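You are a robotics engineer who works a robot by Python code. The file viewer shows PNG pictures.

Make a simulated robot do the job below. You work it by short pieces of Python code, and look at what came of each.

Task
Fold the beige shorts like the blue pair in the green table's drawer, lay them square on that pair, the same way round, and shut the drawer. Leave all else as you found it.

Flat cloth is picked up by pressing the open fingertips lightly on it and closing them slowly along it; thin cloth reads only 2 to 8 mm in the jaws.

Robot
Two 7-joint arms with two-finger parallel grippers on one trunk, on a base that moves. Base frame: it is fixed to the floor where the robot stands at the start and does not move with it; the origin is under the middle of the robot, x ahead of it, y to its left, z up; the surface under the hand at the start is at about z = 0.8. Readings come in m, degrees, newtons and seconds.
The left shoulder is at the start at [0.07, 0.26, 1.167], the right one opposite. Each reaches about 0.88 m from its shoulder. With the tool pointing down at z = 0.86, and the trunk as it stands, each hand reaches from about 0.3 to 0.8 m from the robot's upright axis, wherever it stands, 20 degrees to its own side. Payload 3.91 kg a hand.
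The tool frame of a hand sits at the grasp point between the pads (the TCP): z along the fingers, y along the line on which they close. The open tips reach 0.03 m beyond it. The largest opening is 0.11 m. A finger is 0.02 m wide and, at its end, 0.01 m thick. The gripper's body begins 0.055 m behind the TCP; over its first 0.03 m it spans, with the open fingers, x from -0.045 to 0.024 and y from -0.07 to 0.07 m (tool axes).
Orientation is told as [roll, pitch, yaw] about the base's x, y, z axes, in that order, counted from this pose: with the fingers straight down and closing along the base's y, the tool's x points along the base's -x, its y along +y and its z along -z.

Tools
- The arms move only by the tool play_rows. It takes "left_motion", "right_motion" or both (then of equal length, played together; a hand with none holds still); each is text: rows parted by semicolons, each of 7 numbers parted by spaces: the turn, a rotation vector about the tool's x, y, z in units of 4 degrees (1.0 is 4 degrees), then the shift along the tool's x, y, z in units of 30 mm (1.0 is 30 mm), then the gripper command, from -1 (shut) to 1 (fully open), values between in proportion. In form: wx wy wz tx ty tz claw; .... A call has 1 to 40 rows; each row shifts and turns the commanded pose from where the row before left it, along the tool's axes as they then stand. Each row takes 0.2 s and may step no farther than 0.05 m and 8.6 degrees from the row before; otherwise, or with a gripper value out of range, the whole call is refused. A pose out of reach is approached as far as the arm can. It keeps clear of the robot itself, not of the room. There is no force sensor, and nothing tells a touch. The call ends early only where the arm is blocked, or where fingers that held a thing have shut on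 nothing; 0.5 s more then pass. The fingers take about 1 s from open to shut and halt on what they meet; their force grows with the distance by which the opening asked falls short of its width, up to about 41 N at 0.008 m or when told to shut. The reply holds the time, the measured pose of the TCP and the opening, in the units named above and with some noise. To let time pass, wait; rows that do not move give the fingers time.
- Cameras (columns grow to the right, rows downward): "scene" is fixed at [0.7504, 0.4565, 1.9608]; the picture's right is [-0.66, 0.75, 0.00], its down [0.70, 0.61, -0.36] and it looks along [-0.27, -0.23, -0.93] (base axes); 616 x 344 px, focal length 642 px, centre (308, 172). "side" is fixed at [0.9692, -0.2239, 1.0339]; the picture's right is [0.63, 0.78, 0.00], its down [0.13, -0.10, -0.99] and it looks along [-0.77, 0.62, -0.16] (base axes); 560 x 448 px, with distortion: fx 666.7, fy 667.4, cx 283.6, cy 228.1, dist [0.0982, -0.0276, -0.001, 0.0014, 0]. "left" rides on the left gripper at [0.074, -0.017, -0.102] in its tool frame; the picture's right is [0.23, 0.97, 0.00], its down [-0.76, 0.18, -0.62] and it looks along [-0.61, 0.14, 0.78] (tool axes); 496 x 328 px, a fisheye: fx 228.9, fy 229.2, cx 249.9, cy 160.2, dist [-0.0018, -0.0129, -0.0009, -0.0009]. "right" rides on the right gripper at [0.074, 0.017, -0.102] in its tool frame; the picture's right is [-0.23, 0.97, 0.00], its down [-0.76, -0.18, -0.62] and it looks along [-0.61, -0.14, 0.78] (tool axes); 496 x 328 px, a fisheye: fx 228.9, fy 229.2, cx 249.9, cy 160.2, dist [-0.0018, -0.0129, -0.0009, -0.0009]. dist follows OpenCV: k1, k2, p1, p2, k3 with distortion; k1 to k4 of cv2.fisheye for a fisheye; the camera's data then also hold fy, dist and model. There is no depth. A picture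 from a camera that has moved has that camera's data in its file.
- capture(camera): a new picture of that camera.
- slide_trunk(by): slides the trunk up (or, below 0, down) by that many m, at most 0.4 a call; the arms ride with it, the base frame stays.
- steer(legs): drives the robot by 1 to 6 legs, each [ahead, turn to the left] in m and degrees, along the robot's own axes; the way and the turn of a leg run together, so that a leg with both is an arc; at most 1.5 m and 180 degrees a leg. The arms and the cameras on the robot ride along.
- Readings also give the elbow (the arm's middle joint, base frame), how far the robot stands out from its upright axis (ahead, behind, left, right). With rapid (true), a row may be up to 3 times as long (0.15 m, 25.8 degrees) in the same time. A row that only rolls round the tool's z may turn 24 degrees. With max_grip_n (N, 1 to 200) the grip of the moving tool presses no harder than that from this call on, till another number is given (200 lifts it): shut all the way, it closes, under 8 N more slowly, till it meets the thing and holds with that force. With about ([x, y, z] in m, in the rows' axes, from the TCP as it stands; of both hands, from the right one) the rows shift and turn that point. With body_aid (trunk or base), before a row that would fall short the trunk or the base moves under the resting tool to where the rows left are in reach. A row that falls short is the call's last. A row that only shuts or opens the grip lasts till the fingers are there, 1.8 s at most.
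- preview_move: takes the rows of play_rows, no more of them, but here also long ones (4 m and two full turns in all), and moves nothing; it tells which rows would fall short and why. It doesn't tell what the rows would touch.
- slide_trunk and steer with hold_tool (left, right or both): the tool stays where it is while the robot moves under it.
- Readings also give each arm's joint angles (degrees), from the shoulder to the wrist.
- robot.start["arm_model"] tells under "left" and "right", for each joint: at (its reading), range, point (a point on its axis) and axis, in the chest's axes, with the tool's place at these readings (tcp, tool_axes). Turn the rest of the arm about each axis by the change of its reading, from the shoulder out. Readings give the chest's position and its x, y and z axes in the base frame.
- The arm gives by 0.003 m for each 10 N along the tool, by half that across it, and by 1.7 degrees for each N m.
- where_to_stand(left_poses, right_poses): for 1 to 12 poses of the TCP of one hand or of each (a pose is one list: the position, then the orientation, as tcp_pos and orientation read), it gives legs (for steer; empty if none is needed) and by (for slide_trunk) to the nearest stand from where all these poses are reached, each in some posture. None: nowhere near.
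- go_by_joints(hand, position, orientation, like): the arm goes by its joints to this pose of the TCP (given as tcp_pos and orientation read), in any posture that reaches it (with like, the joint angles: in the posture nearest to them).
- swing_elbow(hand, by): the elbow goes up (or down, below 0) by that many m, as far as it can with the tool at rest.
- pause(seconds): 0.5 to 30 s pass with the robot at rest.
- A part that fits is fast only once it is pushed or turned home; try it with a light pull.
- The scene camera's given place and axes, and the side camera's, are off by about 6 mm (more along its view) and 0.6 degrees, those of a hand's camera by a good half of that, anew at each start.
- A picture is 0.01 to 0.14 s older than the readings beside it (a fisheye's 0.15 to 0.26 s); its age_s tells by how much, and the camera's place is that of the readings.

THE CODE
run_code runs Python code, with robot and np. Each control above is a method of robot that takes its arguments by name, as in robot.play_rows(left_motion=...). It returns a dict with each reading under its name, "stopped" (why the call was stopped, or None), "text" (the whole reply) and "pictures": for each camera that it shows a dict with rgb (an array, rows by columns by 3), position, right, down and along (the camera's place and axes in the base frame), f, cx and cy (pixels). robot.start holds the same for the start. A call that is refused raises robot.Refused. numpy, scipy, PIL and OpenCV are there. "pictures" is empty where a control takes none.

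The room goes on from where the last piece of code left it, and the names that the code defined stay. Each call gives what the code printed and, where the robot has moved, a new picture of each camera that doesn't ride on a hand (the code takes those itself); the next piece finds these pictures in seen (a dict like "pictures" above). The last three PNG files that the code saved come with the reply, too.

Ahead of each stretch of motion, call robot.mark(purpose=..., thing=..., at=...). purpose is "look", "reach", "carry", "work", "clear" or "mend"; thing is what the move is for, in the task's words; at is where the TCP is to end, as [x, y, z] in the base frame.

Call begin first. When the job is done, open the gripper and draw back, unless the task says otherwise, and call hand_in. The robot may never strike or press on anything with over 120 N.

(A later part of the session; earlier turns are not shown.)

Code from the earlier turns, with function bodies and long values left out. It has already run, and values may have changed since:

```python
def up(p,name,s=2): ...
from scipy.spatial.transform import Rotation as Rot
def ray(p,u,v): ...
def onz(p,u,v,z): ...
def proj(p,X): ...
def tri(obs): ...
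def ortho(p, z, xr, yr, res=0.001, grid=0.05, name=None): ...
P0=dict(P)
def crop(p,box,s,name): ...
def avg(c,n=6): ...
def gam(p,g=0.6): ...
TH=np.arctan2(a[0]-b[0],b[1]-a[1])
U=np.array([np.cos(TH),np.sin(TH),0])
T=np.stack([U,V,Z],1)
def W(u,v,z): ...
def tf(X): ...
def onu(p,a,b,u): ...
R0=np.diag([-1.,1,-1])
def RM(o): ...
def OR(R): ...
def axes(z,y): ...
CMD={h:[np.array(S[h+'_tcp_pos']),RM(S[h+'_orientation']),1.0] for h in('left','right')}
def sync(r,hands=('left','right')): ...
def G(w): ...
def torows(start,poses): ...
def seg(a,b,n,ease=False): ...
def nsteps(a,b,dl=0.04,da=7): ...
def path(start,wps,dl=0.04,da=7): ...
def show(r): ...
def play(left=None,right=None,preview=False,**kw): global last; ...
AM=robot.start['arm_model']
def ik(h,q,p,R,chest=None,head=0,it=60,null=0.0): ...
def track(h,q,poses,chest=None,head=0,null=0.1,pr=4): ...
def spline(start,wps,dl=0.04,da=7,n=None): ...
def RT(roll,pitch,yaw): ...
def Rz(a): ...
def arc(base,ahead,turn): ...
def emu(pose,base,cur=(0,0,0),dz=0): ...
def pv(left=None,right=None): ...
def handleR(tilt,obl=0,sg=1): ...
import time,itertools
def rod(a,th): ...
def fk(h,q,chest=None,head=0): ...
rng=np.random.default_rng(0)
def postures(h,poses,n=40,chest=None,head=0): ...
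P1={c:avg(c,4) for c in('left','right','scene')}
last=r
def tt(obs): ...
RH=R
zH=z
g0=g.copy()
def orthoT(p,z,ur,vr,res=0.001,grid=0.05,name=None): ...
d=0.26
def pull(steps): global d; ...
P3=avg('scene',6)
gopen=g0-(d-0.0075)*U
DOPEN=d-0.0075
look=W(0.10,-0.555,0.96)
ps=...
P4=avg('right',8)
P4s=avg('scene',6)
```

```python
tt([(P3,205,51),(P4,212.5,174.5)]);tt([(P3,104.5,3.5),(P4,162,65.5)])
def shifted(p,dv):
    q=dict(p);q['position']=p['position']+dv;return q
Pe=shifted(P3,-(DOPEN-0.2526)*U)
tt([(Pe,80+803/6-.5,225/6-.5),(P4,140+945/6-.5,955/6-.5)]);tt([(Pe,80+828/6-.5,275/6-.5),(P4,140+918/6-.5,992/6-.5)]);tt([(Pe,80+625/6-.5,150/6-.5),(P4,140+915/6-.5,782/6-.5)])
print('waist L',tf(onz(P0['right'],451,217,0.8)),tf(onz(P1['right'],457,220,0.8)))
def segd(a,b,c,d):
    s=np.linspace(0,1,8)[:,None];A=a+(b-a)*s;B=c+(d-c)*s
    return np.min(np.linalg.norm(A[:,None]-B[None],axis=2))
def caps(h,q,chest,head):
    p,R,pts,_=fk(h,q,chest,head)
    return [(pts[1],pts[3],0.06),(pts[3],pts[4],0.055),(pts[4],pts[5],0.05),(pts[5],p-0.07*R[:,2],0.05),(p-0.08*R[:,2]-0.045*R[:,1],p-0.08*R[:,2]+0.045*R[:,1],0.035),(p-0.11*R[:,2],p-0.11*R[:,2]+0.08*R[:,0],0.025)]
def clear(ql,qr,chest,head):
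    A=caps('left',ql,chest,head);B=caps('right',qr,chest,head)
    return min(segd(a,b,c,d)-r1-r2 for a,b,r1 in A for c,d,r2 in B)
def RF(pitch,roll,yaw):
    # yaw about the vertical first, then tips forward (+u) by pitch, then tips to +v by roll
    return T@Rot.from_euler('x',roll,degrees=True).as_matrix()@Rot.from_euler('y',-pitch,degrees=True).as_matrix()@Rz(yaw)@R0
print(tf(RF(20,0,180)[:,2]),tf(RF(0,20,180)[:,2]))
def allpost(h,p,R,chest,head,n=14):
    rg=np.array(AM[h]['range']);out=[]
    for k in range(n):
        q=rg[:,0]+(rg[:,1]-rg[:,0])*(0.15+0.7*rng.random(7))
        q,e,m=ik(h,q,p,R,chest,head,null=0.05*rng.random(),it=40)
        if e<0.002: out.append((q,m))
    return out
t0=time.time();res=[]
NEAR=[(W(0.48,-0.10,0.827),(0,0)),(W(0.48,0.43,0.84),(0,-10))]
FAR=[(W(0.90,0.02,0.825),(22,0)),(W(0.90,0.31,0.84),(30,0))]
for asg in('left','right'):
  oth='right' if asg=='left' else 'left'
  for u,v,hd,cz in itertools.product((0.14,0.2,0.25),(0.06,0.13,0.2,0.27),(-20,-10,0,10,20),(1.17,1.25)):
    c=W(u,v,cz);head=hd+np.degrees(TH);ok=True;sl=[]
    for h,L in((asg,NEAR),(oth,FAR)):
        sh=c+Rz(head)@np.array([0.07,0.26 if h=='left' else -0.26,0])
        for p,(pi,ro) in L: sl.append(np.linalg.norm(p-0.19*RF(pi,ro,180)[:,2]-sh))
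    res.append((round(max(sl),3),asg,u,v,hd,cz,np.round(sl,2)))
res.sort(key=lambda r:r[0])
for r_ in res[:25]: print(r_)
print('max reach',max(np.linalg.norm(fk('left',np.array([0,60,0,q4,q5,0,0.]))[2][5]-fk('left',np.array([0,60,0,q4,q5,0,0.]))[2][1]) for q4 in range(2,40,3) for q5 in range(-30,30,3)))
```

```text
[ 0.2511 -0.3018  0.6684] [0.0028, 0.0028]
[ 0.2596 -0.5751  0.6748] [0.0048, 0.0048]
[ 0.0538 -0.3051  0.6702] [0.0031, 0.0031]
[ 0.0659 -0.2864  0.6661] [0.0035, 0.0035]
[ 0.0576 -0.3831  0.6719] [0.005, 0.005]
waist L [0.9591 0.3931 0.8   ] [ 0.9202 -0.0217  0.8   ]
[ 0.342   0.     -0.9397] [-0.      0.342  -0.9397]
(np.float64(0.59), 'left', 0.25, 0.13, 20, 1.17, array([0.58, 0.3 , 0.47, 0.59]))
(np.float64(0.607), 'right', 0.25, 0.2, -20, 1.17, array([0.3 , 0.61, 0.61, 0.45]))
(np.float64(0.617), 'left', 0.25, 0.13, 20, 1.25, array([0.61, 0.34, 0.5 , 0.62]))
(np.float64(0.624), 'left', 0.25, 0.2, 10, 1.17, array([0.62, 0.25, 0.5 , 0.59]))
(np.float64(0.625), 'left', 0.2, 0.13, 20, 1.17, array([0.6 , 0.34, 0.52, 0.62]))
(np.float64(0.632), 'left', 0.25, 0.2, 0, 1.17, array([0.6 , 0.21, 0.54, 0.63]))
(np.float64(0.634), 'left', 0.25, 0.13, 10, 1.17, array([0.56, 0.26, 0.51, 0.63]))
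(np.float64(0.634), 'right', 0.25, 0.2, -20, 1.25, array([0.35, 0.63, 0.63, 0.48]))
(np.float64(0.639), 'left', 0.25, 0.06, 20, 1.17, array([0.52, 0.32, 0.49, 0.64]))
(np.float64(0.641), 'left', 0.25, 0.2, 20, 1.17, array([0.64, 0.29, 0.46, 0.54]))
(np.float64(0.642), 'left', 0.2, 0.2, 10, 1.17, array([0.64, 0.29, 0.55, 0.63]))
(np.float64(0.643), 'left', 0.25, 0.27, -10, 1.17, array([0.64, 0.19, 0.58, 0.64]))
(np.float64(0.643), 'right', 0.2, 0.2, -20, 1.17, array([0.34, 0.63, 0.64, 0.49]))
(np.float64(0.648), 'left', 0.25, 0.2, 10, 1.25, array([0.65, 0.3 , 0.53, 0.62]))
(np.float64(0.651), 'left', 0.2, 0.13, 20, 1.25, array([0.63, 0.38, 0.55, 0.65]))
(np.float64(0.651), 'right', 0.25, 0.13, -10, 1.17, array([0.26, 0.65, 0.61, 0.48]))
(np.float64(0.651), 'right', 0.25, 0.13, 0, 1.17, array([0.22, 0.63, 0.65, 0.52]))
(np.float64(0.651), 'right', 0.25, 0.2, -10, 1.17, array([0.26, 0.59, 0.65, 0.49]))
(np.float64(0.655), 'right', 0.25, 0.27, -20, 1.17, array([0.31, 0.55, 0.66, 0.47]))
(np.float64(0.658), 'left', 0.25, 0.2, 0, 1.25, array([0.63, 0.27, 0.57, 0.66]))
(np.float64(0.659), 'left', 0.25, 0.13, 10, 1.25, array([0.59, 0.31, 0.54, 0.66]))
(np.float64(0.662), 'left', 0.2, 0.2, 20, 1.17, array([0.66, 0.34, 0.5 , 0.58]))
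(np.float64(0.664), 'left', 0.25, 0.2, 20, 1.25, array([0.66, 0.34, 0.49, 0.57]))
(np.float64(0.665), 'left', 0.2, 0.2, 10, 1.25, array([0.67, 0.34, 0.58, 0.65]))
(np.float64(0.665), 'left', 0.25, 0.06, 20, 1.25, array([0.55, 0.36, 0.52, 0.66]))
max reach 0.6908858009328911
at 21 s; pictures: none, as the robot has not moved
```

```python
cur=(last['chest position'][0],last['chest position'][1],-29.15)
def foldpaths(yn,yf,pn=0,pf=22,un=0.48,uf=0.90,rn=(0,-10),rf=(0,0)):
    near=[(W(un,-0.10,0.90),RF(pn,0,yn),0),(W(un,-0.10,0.827),RF(pn,0,yn),0)]
    far=[(W(uf,0.02,0.90),RF(pf,0,yf),0),(W(uf,0.02,0.825),RF(pf,0,yf),0)]
    for s in np.linspace(0,1,7)[1:]:
        a=np.pi*s
        near.append((W(un,0.17-0.26*np.cos(a),0.83+0.15*np.sin(a)),RF(pn,rn[1]*s,yn),0))
        far.append((W(uf,0.175-0.135*np.cos(a),0.83+0.09*np.sin(a)),RF(pf,rf[1]*s,yf),0))
    return near,far
def trystand(asg,u,v,hd,cz,near,far,hi=0.0):
    c=W(u,v,0);base=(c[0],c[1],hd+np.degrees(TH));dz=cz-1.167
    E=lambda L:[emu(p,base,cur,dz) for p in L]
    n,f=E(near),E(far);oth='right' if asg=='left' else 'left'
    n0=tuple(CMD[asg]);f0=tuple(CMD[oth])
    n=[n0,n0,n0]+seg(n0,n[0],3)+n[1:];f=seg(f0,f[0],3)+[f[0]]*3+f[1:]
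    return pv(**{asg:n,oth:f})
t0=time.time()
for asg,u,v,hd,cz in[('left',0.2,0.13,20,1.25),('left',0.2,0.2,10,1.25),('left',0.25,0.13,20,1.3),('left',0.25,0.2,10,1.3),('left',0.18,0.16,15,1.2),('right',0.2,0.2,-20,1.2),('right',0.25,0.2,-20,1.28),('right',0.22,0.14,-10,1.25)]:
    for yl in(0,):
        n,f=foldpaths(yl,180) if asg=='left' else foldpaths(180,yl)
        print(asg,u,v,hd,cz,yl,trystand(asg,u,v,hd,cz,n,f));print()
print(time.time()-t0)
```

```text
left 0.2 0.13 20 1.25 0 left hand would fall short: row 4, 5, 6, 7, 8, 9, 10, 11, 12, 13 (row 4: joint 2, 4, 7 at its end (1 is at the shoulder); short by 0.07 m and 1.0 degrees; another posture of the arm reaches the last pose; with body_aid the robot looks for a place from which the rows are in reach)

left 0.2 0.2 10 1.25 0 left hand would fall short: row 4, 5, 6, 7, 8, 9, 10, 11, 12, 13 (row 4: joint 2, 7 at its end (1 is at the shoulder); short by 0.086 m and 1.0 degrees; another posture of the arm reaches the last pose; with body_aid the robot looks for a place from which the rows are in reach)

left 0.25 0.13 20 1.3 0 left hand would fall short: row 4, 5, 6, 7, 8, 9, 10, 11, 12, 13 (row 4: joint 2, 4, 7 at its end (1 is at the shoulder); short by 0.076 m and 2.0 degrees; another posture of the arm reaches the last pose; with body_aid the robot looks for a place from which the rows are in reach)

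left 0.25 0.2 10 1.3 0 left hand would fall short: row 4, 5, 6, 7, 8, 9, 10, 11, 12, 13 (row 4: joint 2, 4, 7 at its end (1 is at the shoulder); short by 0.088 m and 0.0 degrees; another posture of the arm reaches the last pose; with body_aid the robot looks for a place from which the rows are in reach)

left 0.18 0.16 15 1.2 0 left hand would fall short: row 4, 5, 6, 7, 8, 9, 10, 11, 12, 13 (row 4: joint 2, 7 at its end (1 is at the shoulder); short by 0.075 m and 1.0 degrees; another posture of the arm reaches the last pose; with body_aid the robot looks for a place from which the rows are in reach)
right hand would fall short: row 13 (row 13: joint 2, 3 at its end (1 is at the shoulder); short by 0.008 m and 0.0 degrees; another posture of the arm reaches the last pose; with body_aid the robot looks for a place from which the rows are in reach)

right 0.2 0.2 -20 1.2 0 left hand would fall short: row 2, 3, 4, 5, 6, 7, 8, 9, 10, 11, 12, 13 (row 2: joint 1, 2 at its end (1 is at the shoulder); short by 0.096 m and 5.0 degrees; another posture of the arm reaches the last pose; with body_aid the robot looks for a place from which the rows are in reach)
right hand would fall short: row 11, 12, 13 (row 11: the arm would meet the robot's body; short by 0.127 m and 2.0 degrees; no clear posture reaches the last pose from here; with body_aid the robot looks for a place from which the rows are in reach)

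right 0.25 0.2 -20 1.28 0 left hand would fall short: row 2, 3, 4, 5, 6, 7, 8, 9, 10, 11, 12, 13 (row 2: joint 1, 2, 7 at its end (1 is at the shoulder); short by 0.113 m and 6.0 degrees; another posture of the arm reaches the last pose; with body_aid the robot looks for a place from which the rows are in reach)
right hand would fall short: row 10, 11, 12, 13 (row 10: joint 2, 5 at its end (1 is at the shoulder); short by 0.013 m and 1.0 degrees; no clear posture reaches the last pose from here; with body_aid the robot looks for a place from which the rows are in reach)

right 0.22 0.14 -10 1.25 0 left hand would fall short: row 2, 3, 4, 5, 6, 7, 8, 9, 10, 11, 12, 13 (row 2: joint 1, 2 at its end (1 is at the shoulder); short by 0.132 m and 5.0 degrees; another posture of the arm reaches the last pose; with body_aid the robot looks for a place from which the rows are in reach)
right hand would fall short: row 10, 11, 12, 13 (row 10: joint 2, 5 at its end (1 is at the shoulder); short by 0.008 m and 0.0 degrees; no clear posture reaches the last pose from here; with body_aid the robot looks for a place from which the rows are in reach)

2.9973840713500977
at 21 s; pictures: scene, side
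```

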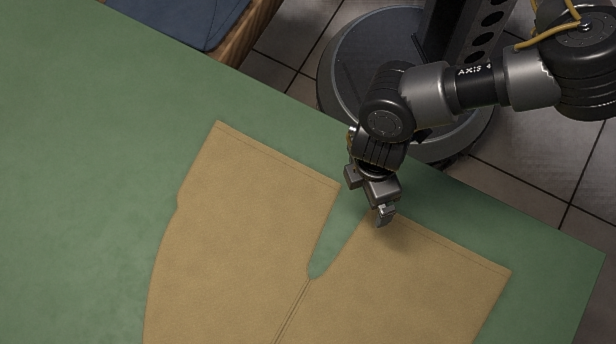

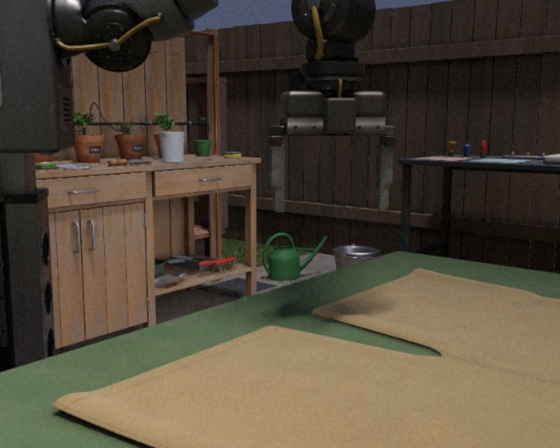

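```python
def selfmotion(h,q,p,R,chest,head,step=10,n=14):
    rg=np.array(AM[h]['range']);q,e,m=ik(h,q,p,R,chest,head,null=0.1,it=50)
    if e>0.002: return []
    out=[(q,m)]
    for sg in(1,-1):
        qq=q.copy();prev=None
        for k in range(n):
            P_,Q,pts,axs=fk(h,qq,chest,head);J=np.vstack([np.cross(axs,P_-pts).T,0.3*axs.T])
            nv=np.linalg.svd(J)[2][-1]
            if prev is None: nv=nv*sg*np.sign(nv[2]+1e-9)
            elif nv@prev<0: nv=-nv
            prev=nv;q2,e,m=ik(h,qq+step*nv/np.abs(nv).max(),p,R,chest,head,it=8)
            if e>0.002 or m<0.5: break
            qq=q2;out.append((qq,m))
    return out
SS=np.linspace(0,1,6)[:,None]
def spheres(h,q,chest,head):
    C=caps(h,q,chest,head);return np.vstack([a+(b-a)*SS for a,b,r in C]),np.repeat([r for a,b,r in C],6)
def bodyclear(sp,chest,head):
    L=(sp[0][4:]-chest)@Rz(head);lo=np.array([-0.2,-0.15,-0.15]);hi=np.array([0.09,0.15,0.2])
    return np.min(np.linalg.norm(np.maximum(0,np.maximum(lo-L,L-hi)),axis=1)-sp[1][4:])
SEED={'left':[[100,10,-95,90,-60,15,0],[60,40,-60,90,-40,0,0]],'right':[[100,10,-95,90,-60,15,0],[60,40,-60,90,-40,0,0]]}
def sols(h,p,R,chest,head):
    for s in SEED[h]:
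        for q7 in(0,-100,100):
            o=selfmotion(h,np.array(s[:6]+[q7],float),p,R,chest,head)
            if o: return o
    return []
def pairbest(pl,pr,chest,head):
    A=[(q,m,spheres('left',q,chest,head)) for q,m in sols('left',pl[0],pl[1],chest,head)]
    B=[(q,m,spheres('right',q,chest,head)) for q,m in sols('right',pr[0],pr[1],chest,head)]
    best=(-9,None,None,0,0)
    bb=[bodyclear(b[2],chest,head) for b in B]
    for qa_,ma,sa in A:
        ba=bodyclear(sa,chest,head)
        for (qb,mb,sb),b_ in zip(B,bb):
            c=min(ba,b_,np.min(np.linalg.norm(sa[0][:,None]-sb[0][None],axis=2)-sa[1][:,None]-sb[1][None]))
            sc=min(c,min(ma,mb)*0.005)
            if sc>best[0]: best=(sc,qa_.round(),qb.round(),round(c,3),round(min(ma,mb)))
    return best
print(fk('left',np.array([100,10,-95,90,-60,15,0.]))[2].round(2),fk('right',np.array([100,10,-95,90,-60,15,0.]))[2].round(2))
t0=time.time()
for asg,u,v,hd,cz in[('left',0.2,0.13,20,1.25),('left',0.2,0.2,10,1.25),('left',0.25,0.13,20,1.3),('left',0.18,0.16,15,1.2),('left',0.16,0.1,25,1.17),('right',0.2,0.2,-20,1.2),('right',0.25,0.2,-20,1.28),('right',0.22,0.14,-10,1.25)]:
    n,f=foldpaths(180,180);print(asg,u,v,hd,cz)
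    for i in(0,1,4,7):
        pl,pr=(n[i],f[i]) if asg=='left' else (f[i],n[i])
        print('   ',i,pairbest(pl,pr,W(u,v,cz),hd+np.degrees(TH))[1:])
print(time.time()-t0)
```

```text
[[0.07 0.19 1.17]
 [0.07 0.26 1.17]
 [0.18 0.28 1.19]
 [0.44 0.3  1.23]
 [0.52 0.07 1.22]
 [0.53 0.04 1.15]
 [0.53 0.02 1.11]] [[ 0.07 -0.19  1.17]
 [ 0.07 -0.26  1.17]
 [ 0.18 -0.28  1.19]
 [ 0.44 -0.3   1.23]
 [ 0.52 -0.07  1.22]
 [ 0.53 -0.04  1.15]
 [ 0.53 -0.02  1.11]]
left 0.2 0.13 20 1.25
    0 (None, None, 0, 0)
    1 (None, None, 0, 0)
    4 (array([ 101.,  -14., -101.,  124.,  -68.,   -1.,   27.]), array([  93.,   15., -117.,   73.,  -62.,  -11.,  -10.]), np.float64(0.14), 9)
    7 (array([  80.,   34., -114.,  122.,  -59.,  -18.,  -28.]), array([ 57.,  -7., -37.,  35., -30., -70., -99.]), np.float64(0.187), 16)
left 0.2 0.2 10 1.25
    0 (None, None, 0, 0)
    1 (None, None, 0, 0)
    4 (array([ 101.,  -17., -100.,  121.,  -69.,   -1.,   38.]), array([  93.,    9., -117.,   68.,  -59.,   -8.,  -19.]), np.float64(0.11), 6)
    7 (array([  76.,   33., -114.,  131.,  -61.,  -28.,   -9.]), array([  58.,  -12.,  -41.,   30.,  -32.,  -65., -102.]), np.float64(0.182), 11)
left 0.25 0.13 20 1.3
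    0 (None, None, 0, 0)
    1 (None, None, 0, 0)
    4 (array([  87.,  -17., -101.,  129.,  -80.,  -12.,   35.]), array([  89.,   15., -117.,   81.,  -62.,  -19.,   -3.]), np.float64(0.095), 4)
    7 (array([  71.,   37., -116.,  123.,  -55.,  -28.,  -33.]), array([ 52.,  -5., -47.,  41., -38., -67., -83.]), np.float64(0.176), 18)
left 0.18 0.16 15 1.2
    0 (None, None, 0, 0)
    1 (None, None, 0, 0)
    4 (array([107., -12., -95., 122., -70.,   7.,  30.]), array([  98.,   11., -117.,   67.,  -63.,   -4.,  -17.]), np.float64(0.13), 11)
    7 (array([  86.,   34., -112.,  130.,  -63.,  -16.,  -15.]), array([  62.,  -10.,  -34.,   31.,  -32.,  -71., -104.]), np.float64(0.194), 13)
left 0.16 0.1 25 1.17
    0 (None, None, 0, 0)
    1 (None, None, 0, 0)
    4 (array([111., -10., -94., 117., -69.,  14.,  14.]), array([ 101.,   17., -117.,   68.,  -67.,   -3.,  -13.]), np.float64(0.149), 13)
    7 (array([  92.,   30., -112.,  117.,  -62.,   -2.,  -30.]), array([ 66.,  -5., -30.,  30., -37., -73., -96.]), np.float64(0.213), 18)
right 0.2 0.2 -20 1.2
    0 (array([  93.,  -10., -121.,   39.,  -64.,    5.,  -16.]), array([ 111.,   19., -131.,  136.,  -52.,   -8.,   -3.]), np.float64(0.21), 8)
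    1 (array([ 69.,  -7., -54.,  27., -58., -55., -66.]), array([  89.,   25., -117.,  129.,  -69.,  -17.,   -9.]), np.float64(0.21), 15)
    4 (array([  99.,   19., -116.,   79.,  -66.,   -9.,   -9.]), array([112., -21., -96., 119., -72.,  14.,  30.]), np.float64(0.108), 2)
    7 (None, None, 0, 0)
right 0.25 0.2 -20 1.28
    0 (array([  86.,   -8., -119.,   50.,  -62.,   -7.,   -7.]), array([  98.,   18., -137.,  137.,  -51.,  -25.,   -3.]), np.float64(0.188), 7)
    1 (array([ 60.,  -5., -62.,  36., -54., -55., -60.]), array([  76.,   27., -121.,  126.,  -66.,  -32.,  -14.]), np.float64(0.194), 18)
    4 (None, None, 0, 0)
    7 (None, None, 0, 0)
right 0.22 0.14 -10 1.25
    0 (None, None, 0, 0)
    1 (array([  78.,  -22., -142.,   25.,  -48.,   14.,  -14.]), array([  79.,   23., -121.,  134.,  -71.,  -31.,    9.]), np.float64(0.156), 1)
    4 (None, None, 0, 0)
    7 (None, None, 0, 0)
1.5289685726165771
at 21 s; pictures: none, as the robot has not moved
```

```python
def bestsingle(h,p,R,chest,head):
    o=sols(h,p,R,chest,head)
    if not o: return -1
    return max((m if bodyclear(spheres(h,q,chest,head),chest,head)>0 else 0) for q,m in o)
t0=time.time()
ys=np.arange(0.35,-0.66,-0.05)
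for cz,pi in((1.05,0),(1.17,0),(1.3,0),(1.1,25)):
    print('chest',cz,'pitch',pi);print('     ',' '.join('%3d'%round(y*100) for y in ys))
    for x in np.arange(0.9,0.19,-0.05):
        R=Rot.from_euler('y',-pi,degrees=True).as_matrix()@Rz(180)@R0
        print('%.2f '%x,' '.join((lambda m:'  .' if m<0 else '%3d'%m)(bestsingle('right',np.array([x,y,0.83]),R,np.array([0,0,cz]),0)) for y in ys))
print(time.time()-t0)
```

```text
chest 1.05 pitch 0
       35  30  25  20  15  10   5   0  -5 -10 -15 -20 -25 -30 -35 -40 -45 -50 -55 -60 -65
0.90    .   .   .   .   .   .   .   .   .   .   .   .   .   .   .   .   .   .   .   .   .
0.85    .   .   .   .   .   .   .   .   .   .   .   .   .   .   .   .   .   .   .   .   .
0.80    .   .   .   .   .   .   .   .   .   .   .   .   .   .   .   .   .   .   .   .   .
0.75    .   .   .   .   .   .   .   .   .   .   .   .   .   .   .   .   .   .   .   .   .
0.70    .   .   .   .   .   .   .   .   .   .   2   8   9   7   2   .   .   .   .   .   .
0.65    .   .   .   .   .   .   .   4  12  14  15  15  14  13  11  10  10   7   .   .   .
0.60    .   .   .   .   .   .   3  12  20  21  21  20  19  18  16  15  13  10   7   5   .
0.55    .   .   .   .   .   0  10  17  22  22  21  20  18  17  15  14  13  12  11  10   4
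0.50    .   .   .   .   .   5  12  20  22  21  20  18  17  15  13  11  10   8   7   6   7
0.45    .   .   .   .   .   7  14  21  25  23  21  20  18  17  15  14  12   9   4   4   4
0.40    .   .   .   .   0   7  13  20  23  17  13  10   9  10  12  11   9   .   .   .   .
0.35    .   .   .   .   .   6  12  19  14   8   4   0   .   .   1   5   .   .   .   .   .
0.30    .   .   .   .   .   3  10  13   6   .   .   .   .   .   .   .   .   .  18  27  27
0.25    .   .   .   .   .   .   5   6   .   .   .   .   .   .   .   .   .   3  12  21  26
0.20    .   .   .   .   .   .   .   1   .   .   .   .   .   .   .   .   .   .   7  17  24
chest 1.17 pitch 0
       35  30  25  20  15  10   5   0  -5 -10 -15 -20 -25 -30 -35 -40 -45 -50 -55 -60 -65
0.90    .   .   .   .   .   .   .   .   .   .   .   .   .   .   .   .   .   .   .   .   .
0.85    .   .   .   .   .   .   .   .   .   .   .   .   .   .   .   .   .   .   .   .   .
0.80    .   .   .   .   .   .   .   .   .   .   .   .   .   .   .   .   .   .   .   .   .
0.75    .   .   .   .   .   .   .   .   .   .   .   .   .   .   .   .   .   .   .   .   .
0.70    .   .   .   .   .   .   .   .   .   .   .   5   8   7   2   .   .   .   .   .   .
0.65    .   .   .   .   .   .   .   1  10  18  19  19  19  20  20  20  18  13   .   .   .
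0.60    .   .   .   .   .   .   1  11  18  19  19  18  19  19  19  19  19  19  19  11   .
0.55    .   .   .   .   .   .   9  17  22  22  21  21  20  20  19  18  17  18  17  17  17
0.50    .   .   .   .   .   5  12  17  24  24  23  23  22  21  20  20  19  18  18  16  16
0.45    .   .   .   .   .   5  13  18  25  25  24  23  22  21  21  20  19  18  18  18  18
0.40    .   .   .   .   .   5  13  17  23  23  20  17  16  17  19  17  16  15  15  15  15
0.35    .   .   .   .   .   4  11  15  20  15  10   8   6   7   9  13  14  13  14  13  13
0.30    .   .   .   .   .   2   7  12  12   7   2   .   .   .   .   4  10  11  24  32  36
0.25    .   .   .   .   .   .   2   7   6   .   .   .   .   .   .   .   2  10  18  27  36
0.20    .   .   .   .   .   .   .   0   0   .   .   .   .   .   .   .   .   5  14  23  32
chest 1.3 pitch 0
       35  30  25  20  15  10   5   0  -5 -10 -15 -20 -25 -30 -35 -40 -45 -50 -55 -60 -65
0.90    .   .   .   .   .   .   .   .   .   .   .   .   .   .   .   .   .   .   .   .   .
0.85    .   .   .   .   .   .   .   .   .   .   .   .   .   .   .   .   .   .   .   .   .
0.80    .   .   .   .   .   .   .   .   .   .   .   .   .   .   .   .   .   .   .   .   .
0.75    .   .   .   .   .   .   .   .   .   .   .   .   .   .   .   .   .   .   .   .   .
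0.70    .   .   .   .   .   .   .   .   .   .   .   .   .   .   .   .   .   .   .   .   .
0.65    .   .   .   .   .   .   .   .  10   1  16  21  22  22  22  14   0   .   .   .   .
0.60    .   .   .   .   .   .   2   3  15  22  25  25  26  25  25  25  24  24  11   .   .
0.55    .   .   .   .   .   .   6  14  20  25  26  26  27  28  27  27  26  26  26  26   0
0.50    .   .   .   .   .   0  10  16  23  24  24  25  26  28  28  28  28  27  27  27  27
0.45    .   .   .   .   .   5  13  18  22  22  23  24  25  26  28  29  29  29  28  29  29
0.40    .   .   .   .   .   6  11  18  20  21  21  22  23  25  27  29  30  30  30  30  31
0.35    .   .   .   .   .   5  10  17  18  18  19  20  22  24  26  29  31  30  32  33  34
0.30    .   .   .   .   .   4   8  15  17  16  16  17  16  17  19  22  26  32  35  37  38
0.25    .   .   .   .   .   0   4  10  13  14  13  11  10  10  12  16  21  27  34  41  42
0.20    .   .   .   .   .   .   0   4   9  10   8   5   4   5   7  11  16  22  29  37  46
chest 1.1 pitch 25
       35  30  25  20  15  10   5   0  -5 -10 -15 -20 -25 -30 -35 -40 -45 -50 -55 -60 -65
0.90    .   .   .   .   .   .   .   .   .   .   .   .   .   .   .   .   .   .   .   .   .
0.85    .   .   .   .   .   .   .   .   .   .   .   .   .   .   .   .   .   .   .   .   .
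0.80    .   .   .   .   .   .   .   .   7  16   8  20  22  22  20   9   .   .   .   .   .
0.75    .   .   .   .   .   .   2   1  16  23  27  28  29  29  28  28  29  27  11   .   .
0.70    .   .   .   .   .   0   7  14  21  25  26  27  28  30  30  31  31  30  29  27   4
0.65    .   .   .   .   .   3  11  17  22  22  23  24  25  26  28  29  30  31  32  31  30
0.60    .   .   .   .   .   5  12  17  23  23  23  23  23  24  24  26  27  29  30  31  32
0.55    .   .   .   .   .   5  12  16  24  24  24  24  24  25  25  25  26  26  28  28  29
0.50    .   .   .   .   .   4  10  15  20  20  20  17  16  17  19  22  26  27  28  28  27
0.45    .   .   .   .   .   2   7  12  17  14  10   7   6   6   8  12  17  23  24  24  25
0.40    .   .   .   .   .   .   4   7  11   5   1   .   .   .   .   3   8  15  23  32  41
0.35    .   .   .   .   .   .   .   2   3   .   .   .   .   .   .   .   1   8  17  26  35
0.30    .   .   .   .   .   .   .   .   .   .   .   .   .   .   .   .   .   3  11  21  31
0.25    .   .   .   .   .   .   .   .   .   .   .   .   .   .   .   .   .   .   7  17  27
0.20    .   .   .   .   .   .   .   .   .   .   .   .   .   .   .   .   .   .   5  15  21
46.76830196380615
at 21 s; pictures: none, as the robot has not moved
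```

```python
thd=np.degrees(TH)
for (su,sv,th0,th1,cz,pf) in[(0.24,0.27,-27,35,1.22,18),(0.23,0.27,-27,35,1.17,18),(0.23,0.26,-25,35,1.25,20)]:
  print(su,sv,th0,th1,cz,pf)
  for yl in(0,180):
    c=W(su,sv,cz)
    KP=[((W(0.90,0.02,0.93),RF(pf,0,yl)),(W(0.48,-0.10,0.93),RF(0,0,180))),
        ((W(0.90,0.02,0.827),RF(pf,0,yl)),(W(0.48,-0.10,0.827),RF(0,0,180))),
        ((W(0.90,0.15,0.92),RF(pf,0,yl)),(W(0.50,0.03,0.96),RF(0,0,180))),
        ((W(0.90,0.33,0.835),RF(pf,-35,yl)),(W(0.52,0.19,0.98),RF(0,0,160)))]
    for a_,b_ in KP: print('  ',yl,pairbest(a_,b_,c,th0+thd)[1:])
  o=sols('right',W(0.48,0.445,0.835),RF(0,-30,180),c,th1+thd);print('   end',max([(round(m),list(q.round())) for q,m in o]) if o else None)
  print('   2nd',pairbest((W(0.91,0.355,0.83),RF(0,0,-90)),(W(0.91,0.205,0.83),RF(0,0,90)),c,thd)[1:])
from scipy.optimize import least_squares
def basenow(r=None):
    r=r or last;return tuple(r['robot x, y, heading'])
b0=basenow();tg=W(0.235,0.27,0)
def run_legs(b,legs):
    for a_,t_ in legs: b=arc(b,a_,t_)
    return b
def f(x):
    b=run_legs(b0,[(0.08,x[0]),(x[1],0),(0.08,x[2])]);return[b[0]-tg[0],b[1]-tg[1],(b[2]-(-27+thd))/100]
x=least_squares(f,[60,0.3,-50]).x;print(x)
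print(tf(onz(P0['right'],403,8,0.0)))
crop(gam(P1['right'],0.6),(400,0,496,80),10,'a.png')
```

```text
0.24 0.27 -27 35 1.22 18
   0 (array([ 102.,  -13., -147.,   53.,  -47.,   25., -167.]), array([ 101.,   33., -113.,  135.,  -72.,   -5.,  -18.]), np.float64(0.211), 0)
   0 (array([  80.,  -16., -124.,   20.,  -62.,    9.,  162.]), array([  87.,   31., -118.,  125.,  -66.,  -18.,  -27.]), np.float64(0.199), 7)
   0 (array([ 107.,    9., -136.,   83.,  -52.,    4., -169.]), array([ 104.,   10., -105.,  136.,  -71.,    0.,    8.]), np.float64(0.195), 3)
   0 (array([ 62.,  63., -88., 101., -29., -14., 147.]), array([106., -15., -98., 122., -71.,   7.,  40.]), np.float64(0.134), 8)
   180 (array([  94.,   -9., -120.,   41.,  -69.,    8.,   -9.]), array([ 113.,   26., -132.,  135.,  -53.,   -5.,  -18.]), np.float64(0.219), 9)
   180 (array([  83.,  -15., -134.,   28.,  -57.,   14.,   -8.]), array([  87.,   31., -118.,  125.,  -66.,  -18.,  -27.]), np.float64(0.204), 8)
   180 (array([  97.,   15., -115.,   79.,  -69.,   -7.,    1.]), array([ 127.,   -4., -137.,  136.,  -31.,   -1.,    6.]), np.float64(0.182), 8)
   180 (array([  70.,   62., -100.,  101.,  -24.,  -13.,  -30.]), array([106., -15., -98., 122., -71.,   7.,  40.]), np.float64(0.134), 8)
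   end (1, [np.float64(85.0), np.float64(-22.0), np.float64(-118.0), np.float64(91.0), np.float64(-80.0), np.float64(20.0), np.float64(55.0)])
   2nd (array([  84.,  -14., -144.,   27.,  -54.,   42.,   57.]), array([ 69., -11., -19.,  11., -54., -72., -21.]), np.float64(0.037), 3)
0.23 0.27 -27 35 1.17 18
   0 (array([ 107.,  -13., -147.,   52.,  -49.,   30., -169.]), array([ 107.,   33., -109.,  135.,  -74.,    4.,  -17.]), np.float64(0.206), 0)
   0 (array([ 72.,  -7., -46.,  24., -67., -60., 122.]), array([ 100.,   28., -126.,  128.,  -60.,  -11.,  -22.]), np.float64(0.211), 16)
   0 (array([ 112.,   10., -136.,   83.,  -54.,    8., -170.]), array([ 110.,   11., -101.,  135.,  -71.,    9.,    7.]), np.float64(0.194), 2)
   0 (array([ 69.,  64., -87., 104., -36., -12., 151.]), array([113., -13., -93., 120., -71.,  15.,  39.]), np.float64(0.136), 10)
   180 (array([  99.,  -10., -122.,   39.,  -71.,   14.,  -11.]), array([ 125.,   23., -138.,  135.,  -45.,    3.,  -17.]), np.float64(0.216), 9)
   180 (array([  87.,  -13., -124.,   28.,  -65.,   10.,  -15.]), array([  94.,   31., -116.,  128.,  -69.,  -12.,  -23.]), np.float64(0.21), 10)
   180 (array([ 102.,   16., -115.,   79.,  -71.,   -2.,    0.]), array([ 134.,   -1., -133.,  135.,  -31.,    8.,    5.]), np.float64(0.165), 9)
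   180 (array([ 77.,  64., -99., 104., -31., -11., -26.]), array([113., -13., -93., 120., -71.,  15.,  39.]), np.float64(0.136), 10)
   end (3, [np.float64(93.0), np.float64(-20.0), np.float64(-114.0), np.float64(97.0), np.float64(-80.0), np.float64(26.0), np.float64(58.0)])
   2nd (array([  90.,  -13., -144.,   29.,  -56.,   45.,   57.]), array([ 74., -11., -15.,   9., -58., -76., -19.]), np.float64(0.035), 3)
0.23 0.26 -25 35 1.25 20
   0 (array([  97.,  -15., -147.,   46.,  -48.,   22., -171.]), array([  97.,   32., -114.,  133.,  -71.,  -10.,  -17.]), np.float64(0.205), 0)
   0 (array([ 59.,  -8., -40.,  30., -37., -68.,  94.]), array([  83.,   31., -119.,  121.,  -64.,  -21.,  -28.]), np.float64(0.191), 15)
   0 (array([ 106.,    3., -146.,   80.,  -42.,    4., -166.]), array([ 100.,    9., -109.,  134.,  -71.,   -4.,    8.]), np.float64(0.193), 1)
   0 (array([ 59.,  59., -88.,  95., -25., -13., 142.]), array([ 102.,  -16., -101.,  119.,  -71.,    3.,   39.]), np.float64(0.144), 7)
   180 (array([  88.,  -12., -112.,   30.,  -70.,   -2.,  -20.]), array([ 109.,   25., -134.,  133.,  -52.,  -10.,  -17.]), np.float64(0.212), 11)
   180 (array([ 59.,  -8., -39.,  31., -37., -69., -87.]), array([  83.,   31., -119.,  121.,  -64.,  -21.,  -28.]), np.float64(0.19), 15)
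   180 (array([  94.,   13., -116.,   75.,  -66.,  -10.,   -2.]), array([ 118.,   -2., -132.,  134.,  -40.,   -5.,    7.]), np.float64(0.202), 10)
   180 (array([  67.,   58., -101.,   95.,  -19.,  -12.,  -34.]), array([ 102.,  -16., -101.,  119.,  -71.,    3.,   39.]), np.float64(0.144), 7)
   end (0, [np.float64(82.0), np.float64(-23.0), np.float64(-121.0), np.float64(83.0), np.float64(-81.0), np.float64(19.0), np.float64(50.0)])
   2nd (array([ 62.,  -8., -13.,  19., -40., -79., -37.]), array([ 63., -13., -13.,  15., -26., -77., -47.]), np.float64(0.05), 10)
[ 76.34422556   0.31760915 -62.20746834]
[0.4656 0.7485 0.    ]
at 21 s; pictures: a.png
```

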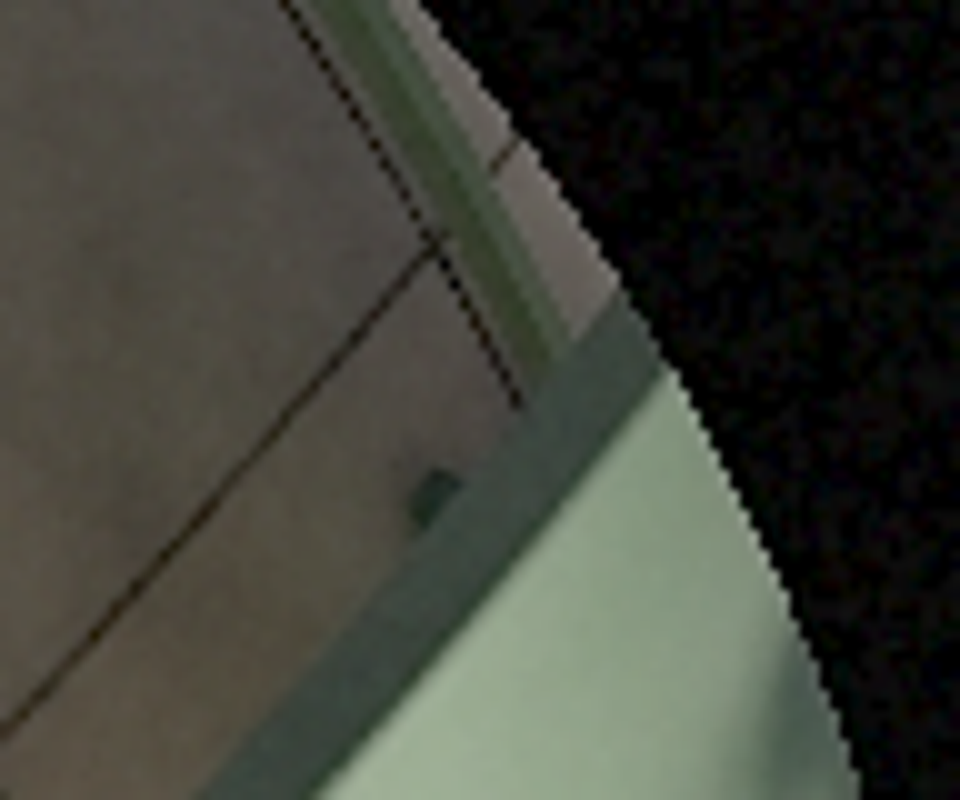

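```python
print('rear leg',tf(onz(P1['right'],441.5,50,0.0)))
legs=[[0.08,float(x[0])],[float(x[1]),0.0],[0.08,float(x[2])]]
robot.mark(purpose='reach',thing="the beige shorts",at=[float(a) for a in W(0.48,-0.10,0.93)])
r=robot.steer(legs=legs);show(r);sync(r);last=r
print(tf([*r['robot x, y, heading'][:2],0]),r['robot x, y, heading'][2]-thd)
P5={c:avg(c,4) for c in('left','right','scene','side')}
up(P5['right'],'right.png');up(P5['left'],'left.png')
```

```text
rear leg [0.971  0.5885 0.    ]
t 30.0 stopped None
left tbl [0.8342 0.5366 0.9618] [-0.1, 0.1, -16.1] open 0.11 q [-29.3, 123.1, 10.3, 114.2, -57.5, 17.0, 130.8] elb [0.6815 0.688  1.336 ]
right tbl [ 0.6497 -0.2867  0.9607] [-0.1, 0.2, 115.1] open 0.1098 q [109.7, 24.1, -123.1, 70.3, -72.5, 24.9, 3.6] elb [ 0.4113 -0.2625  1.271 ]
base [0.1691, 0.3208, -15.9] chest [0.1714, 0.3189, 1.1669]
[0.2323 0.2785 0.    ] -27.936757221577786
at 30 s; pictures: scene, side, right.png, left.png
```

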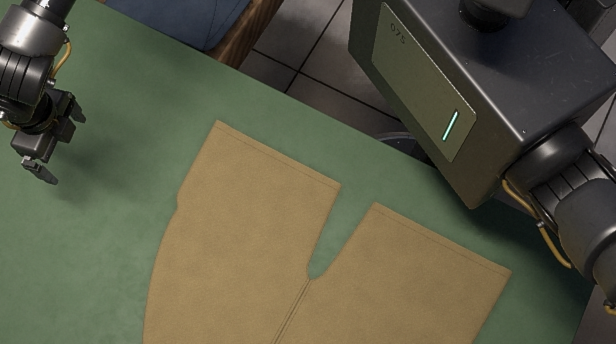

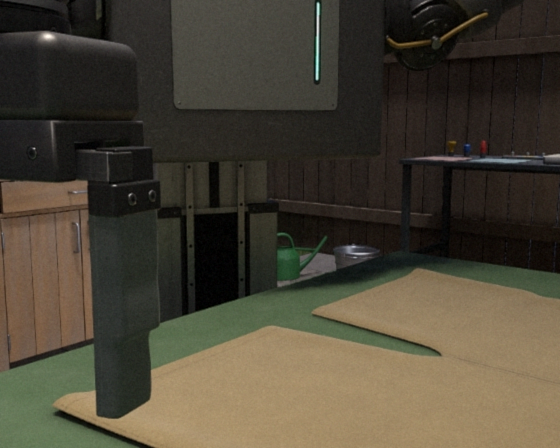

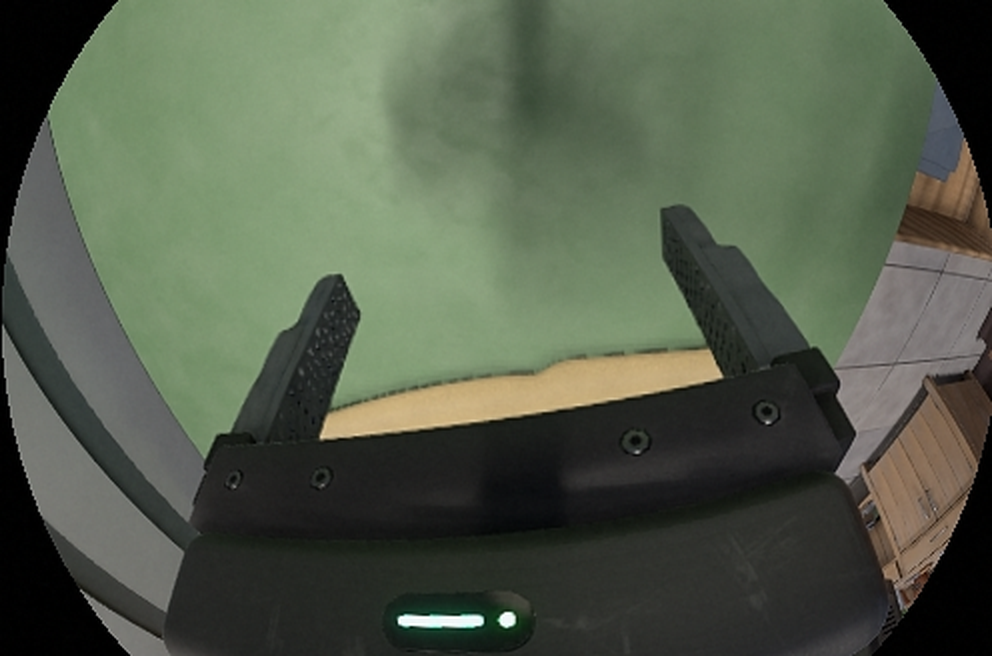

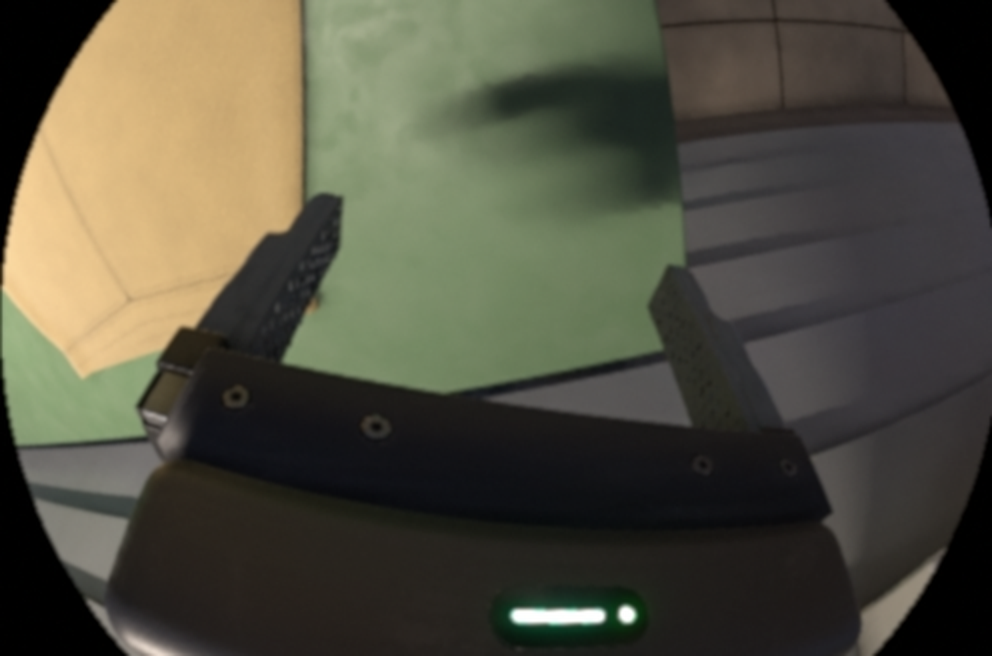

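```python
ch=np.array(last['chest position']);hd=-16.0
xx=tt([(P5['scene'],473,210),(P5['side'],385,153)]);print('chest corner',((xx-ch)@Rz(hd)).round(3))
orthoT(P5['left'],0.803,(0.6,1.1),(-0.15,0.7),0.0007,0.05,'a.png')
tt([(P5['left'],41,188.5),(P1['right'],457,220)]);tt([(P5['left'],158.5,154),(P0['right'],451,217)])
qL=np.array(last['left_joint angles'])
pre=W(0.895,0.03,0.93)
o=sols('left',pre,RF(18,0,180),ch,hd)
for q,m in sorted(o,key=lambda a:a[0][2]): print(q.round(),round(m),tf(fk('left',q,ch,hd)[2][3]).round(2))
qb=max(o,key=lambda a:a[1])[0]
for s in np.linspace(0,1,11):
    p_,R_,pts,_=fk('left',qL*(1-s)+qb*s,ch,hd);print(tf(p_),tf(R_[:,2]).round(2),tf(pts[3]).round(2))
```

```text
[0.4357 0.3712 0.9861] [0.0012, 0.0012]
chest corner [ 0.133  0.179 -0.181]
[ 0.9126 -0.022   0.8029] [0.0004, 0.0004]
[0.9146 0.3734 0.8124] [0.0066, 0.0066]
[ 107.   -9. -139.   56.  -56.   23.    8.] 8 [0.7  0.24 1.25]
[ 104.   -7. -129.   52.  -65.   17.    0.] 16 [0.71 0.24 1.24]
[ 101.   -5. -119.   48.  -72.   10.   -6.] 12 [0.72 0.24 1.22]
[  97.   -5. -109.   44.  -78.    2.  -12.] 6 [0.72 0.24 1.21]
[ 94.  -4. -99.  40. -82.  -7. -18.] 2 [0.72 0.24 1.19]
[0.8329 0.5385 0.9617] [-0.  0. -1.] [0.68 0.69 1.34]
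[0.8333 0.603  0.9282] [ 0.   -0.14 -0.99] [0.64 0.76 1.28]
[0.8195 0.6192 0.8634] [-0.03 -0.29 -0.96] [0.62 0.79 1.2 ]
[0.8048 0.5802 0.7898] [-0.09 -0.44 -0.89] [0.63 0.79 1.12]
[0.7932 0.4966 0.7305] [-0.2  -0.54 -0.82] [0.65 0.75 1.05]
[0.7838 0.3905 0.6989] [-0.31 -0.57 -0.76] [0.69 0.67 1.  ]
[0.7771 0.2858 0.695 ] [-0.41 -0.51 -0.76] [0.74 0.58 0.99]
[0.7798 0.1978 0.7132] [-0.43 -0.39 -0.82] [0.77 0.49 1.02]
[0.8011 0.13   0.7516] [-0.32 -0.23 -0.92] [0.78 0.39 1.08]
[0.8439 0.0768 0.819 ] [-0.06 -0.09 -0.99] [0.76 0.31 1.16]
[0.895 0.03  0.93 ] [ 0.31 -0.   -0.95] [0.71 0.24 1.24]
at 30 s; pictures: a.png
```

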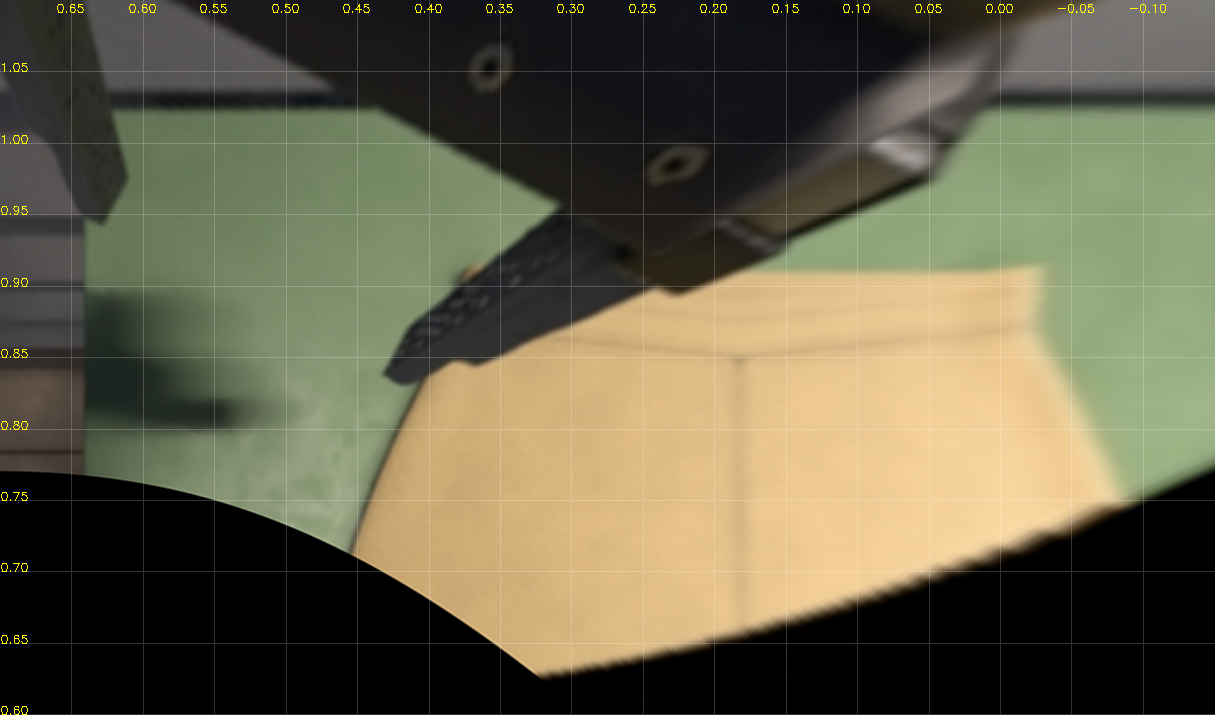

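```python
def bodyclear(sp,chest,head):
    L=(sp[0][4:]-chest)@Rz(head);lo=np.array([-0.2,-0.18,-0.18]);hi=np.array([0.135,0.18,0.2])
    return np.min(np.linalg.norm(np.maximum(0,np.maximum(lo-L,L-hi)),axis=1)-sp[1][4:])
from scipy.optimize import minimize
rgL=np.array(AM['left']['range']);pL=fk('left',qL,ch,hd)[0]
goal=W(0.87,0.03,0.93);Rg=RF(15,0,180)
def evalpath(qb,pr=False):
    S_=np.linspace(0,1,9)[1:];F=[fk('left',qL*(1-s)+qb*s,ch,hd) for s in S_]
    Pp=np.array([f[0] for f in F]);pe=Pp[-1];dl=(pe-pL)/(np.linalg.norm(pe-pL)+1e-9)
    dev=max(np.linalg.norm(p-pL-np.clip((p-pL)@dl,0,np.linalg.norm(pe-pL))*dl) for p in Pp)
    sink=min(pL[2],pe[2])-Pp[:,2].min()
    L=np.sum(np.linalg.norm(np.diff(np.vstack([pL,Pp,goal]),axis=0),axis=1))
    ang=Rot.from_matrix(Rg.T@F[-1][1]).magnitude()
    c=L+0.15*ang+30*max(0,sink-0.03)+30*max(0,dev-0.15)+30*max(0,0.93-Pp[:,2].min())+30*max(0,(Pp@U).max()-0.92)
    c+=0.02*max(0,qb[1]-65)+0.02*max(0,qb[2]+80)+0.02*max(0,60-qb[0])+0.05*np.sum(np.maximum(0,10-np.minimum(qb-rgL[:,0],rgL[:,1]-qb)))
    if pr:
        print('dev',dev,'sink',sink,'L',L,'ang',np.degrees(ang))
        for f in F: print(tf(f[0]),tf(f[1][:,2]).round(2),tf(f[1][:,0]).round(2),tf(f[2][3]).round(2))
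    return c
best=None
for s0 in([100,60,-100,100,-60,10,-20],[110,40,-110,90,-60,10,0],[120,70,-120,110,-60,20,-20]):
    o=minimize(evalpath,np.array(s0,float),method='Nelder-Mead',options=dict(maxfev=2500,xatol=0.2,fatol=1e-3,initial_simplex=np.vstack([s0,np.array(s0)+15*np.eye(7)])))
    print(o.fun,o.x.round())
    if best is None or o.fun<best.fun: best=o
evalpath(best.x,True)
o=selfmotion('left',qL,pL,fk('left',qL,ch,hd)[1],ch,hd,n=30)
for q,m in o: print(q.round(),round(m),tf(fk('left',q,ch,hd)[2][3]).round(2))
```

```text
0.7644241475558805 [ 90.  65. -80. 115. -56.   4. -27.]
0.8068100916300533 [ 115.   65. -112.  113.  -39.   22.  -12.]
0.7601087530334574 [114.  65. -97. 134. -74.   8.  12.]
dev 0.06246453100959301 sink 0.029887512924700266 L 0.7015867781961853 ang 22.35374777964327
[0.8167 0.5806 0.9707] [ 0.04 -0.08 -1.  ] [-0.81  0.58 -0.08] [0.63 0.74 1.32]
[0.7969 0.5887 0.9591] [ 0.06 -0.19 -0.98] [-0.68  0.71 -0.17] [0.6  0.78 1.28]
[0.7823 0.5643 0.9416] [ 0.05 -0.3  -0.95] [-0.47  0.83 -0.29] [0.59 0.8  1.23]
[0.7742 0.5169 0.9318] [ 0.03 -0.41 -0.91] [-0.16  0.9  -0.4 ] [0.61 0.8  1.19]
[0.7696 0.4604 0.9363] [-0.   -0.47 -0.88] [ 0.23  0.86 -0.45] [0.64 0.78 1.16]
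[0.766  0.4085 0.9546] [-0.02 -0.48 -0.88] [ 0.62  0.69 -0.38] [0.68 0.75 1.16]
[0.7645 0.3715 0.9825] [ 0.02 -0.43 -0.9 ] [ 0.9   0.4  -0.18] [0.71 0.72 1.19]
[0.7683 0.3548 1.0176] [ 0.12 -0.35 -0.93] [0.99 0.05 0.1 ] [0.73 0.68 1.24]
[-29. 123.  10. 114. -57.  17. 131.] 24 [0.68 0.69 1.34]
[-32. 118.  20. 114. -67.  15. 129.] 17 [0.68 0.71 1.31]
[-37. 113.  30. 113. -74.  13. 128.] 10 [0.69 0.72 1.28]
[-43. 110.  40. 112. -80.  12. 127.] 4 [0.69 0.72 1.26]
[-28. 129.   1. 115. -47.  19. 133.] 18 [0.68 0.66 1.37]
[-28. 136.  -6. 115. -37.  20. 135.] 11 [0.68 0.64 1.39]
[-29. 142. -13. 116. -27.  21. 137.] 5 [0.68 0.61 1.41]
at 30 s; pictures: none, as the robot has not moved
```

```python
qb=best.x;p_,R_,_,_=fk('left',qb,ch,hd)
robot.mark(purpose='reach',thing="the beige shorts' right waist corner",at=[float(a) for a in goal])
r=robot.go_by_joints(hand='left',position=[float(a) for a in p_],orientation=[float(a) for a in OR(R_)],like=[float(a) for a in qb]);show(r);sync(r);last=r
P6={c:avg(c,4) for c in('left',)}
up(P6['left'],'left.png')
```

```text
t 35.3 stopped None
left tbl [0.7684 0.3551 1.0177] [20.8, 5.8, -164.9] open 0.11 q [117.3, 65.0, -101.4, 134.0, -72.1, 8.0, 12.3] elb [0.7243 0.683  1.247 ]
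right tbl [ 0.6496 -0.2866  0.9609] [-0.1, 0.2, 115.1] open 0.1098 q [109.8, 24.1, -123.3, 70.3, -72.3, 25.0, 3.7] elb [ 0.4113 -0.2625  1.271 ]
base [0.1691, 0.3208, -15.9] chest [0.1714, 0.3191, 1.1667]
at 35 s; pictures: scene, side, left.png
```

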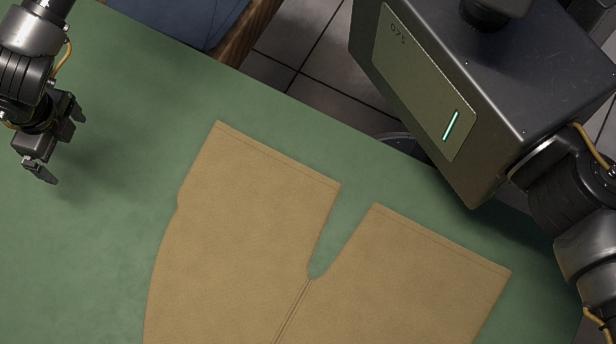

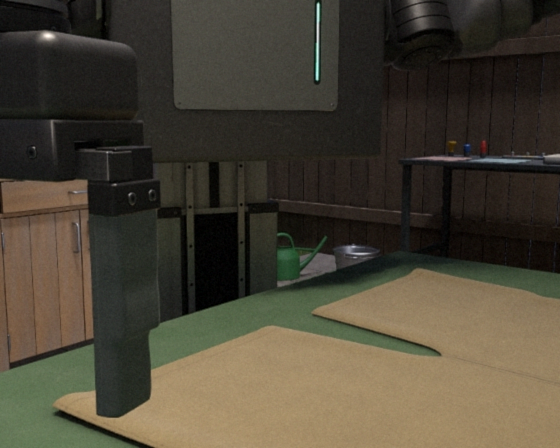

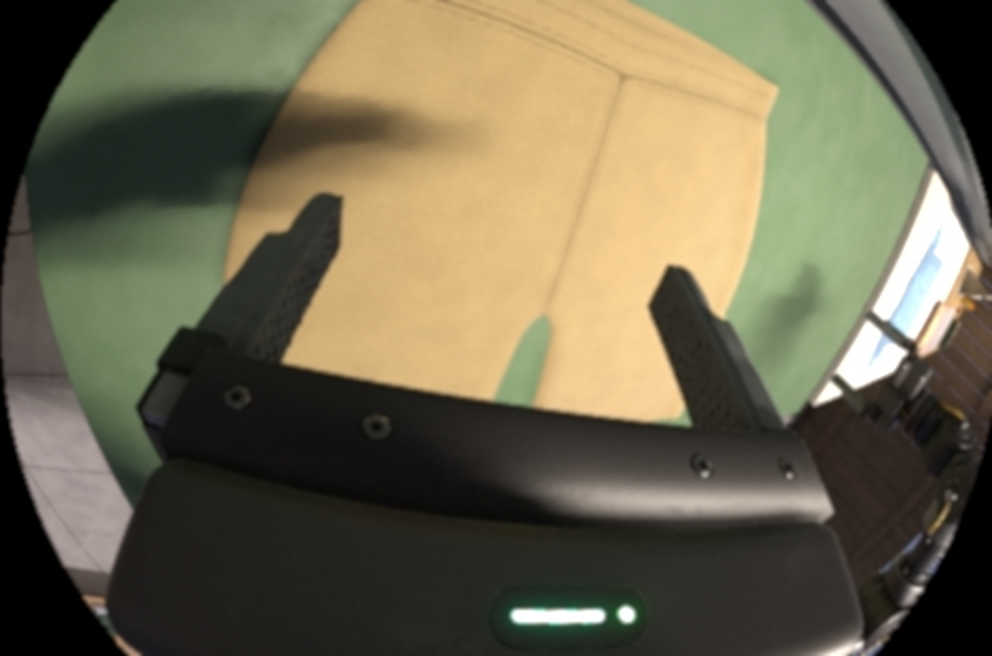

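```python
orthoT(P6['left'],0.803,(0.4,1.0),(-0.2,0.55),0.0007,0.05,'a.png')
def both(Lw,Rw,dl=0.04,da=7):
    a=spline(CMD['left'],Lw,dl,da);b=spline(CMD['right'],Rw,dl,da);n=max(len(a),len(b))
    return spline(CMD['left'],Lw,dl,da,n),spline(CMD['right'],Rw,dl,da,n)
for pf in(10,15,20):
    Lp=[(W(0.885,0.01,0.89),RF(pf,0,180),G(0.06))];Rp=[(W(0.465,-0.108,0.89),RF(0,0,180),G(0.06))]
    a,b=both(Lp,Rp)
    a+=[(W(0.885,0.01,0.827),RF(pf,0,180),0),(W(0.885,0.04,0.827),RF(pf,0,180),0),(W(0.88,0.08,0.89),RF(pf,0,180),0),(W(0.88,0.17,0.93),RF(pf,-10,180),0),(W(0.885,0.26,0.90),RF(pf,-25,180),0),(W(0.885,0.33,0.84),RF(pf,-40,180),0)]
    b+=[(W(0.465,-0.108,0.827),RF(0,0,180),0),(W(0.465,-0.078,0.827),RF(0,0,180),0),(W(0.47,-0.04,0.92),RF(0,0,180),0),(W(0.48,0.04,0.98),RF(0,0,180),0),(W(0.50,0.13,1.0),RF(0,0,170),0),(W(0.51,0.2,1.0),RF(0,0,160),0)]
    print(pf,len(a),pv(left=a,right=b))
```

```text
10 17 every row is in reach
15 17 every row is in reach
20 17 every row is in reach
at 35 s; pictures: scene, side, a.png
```

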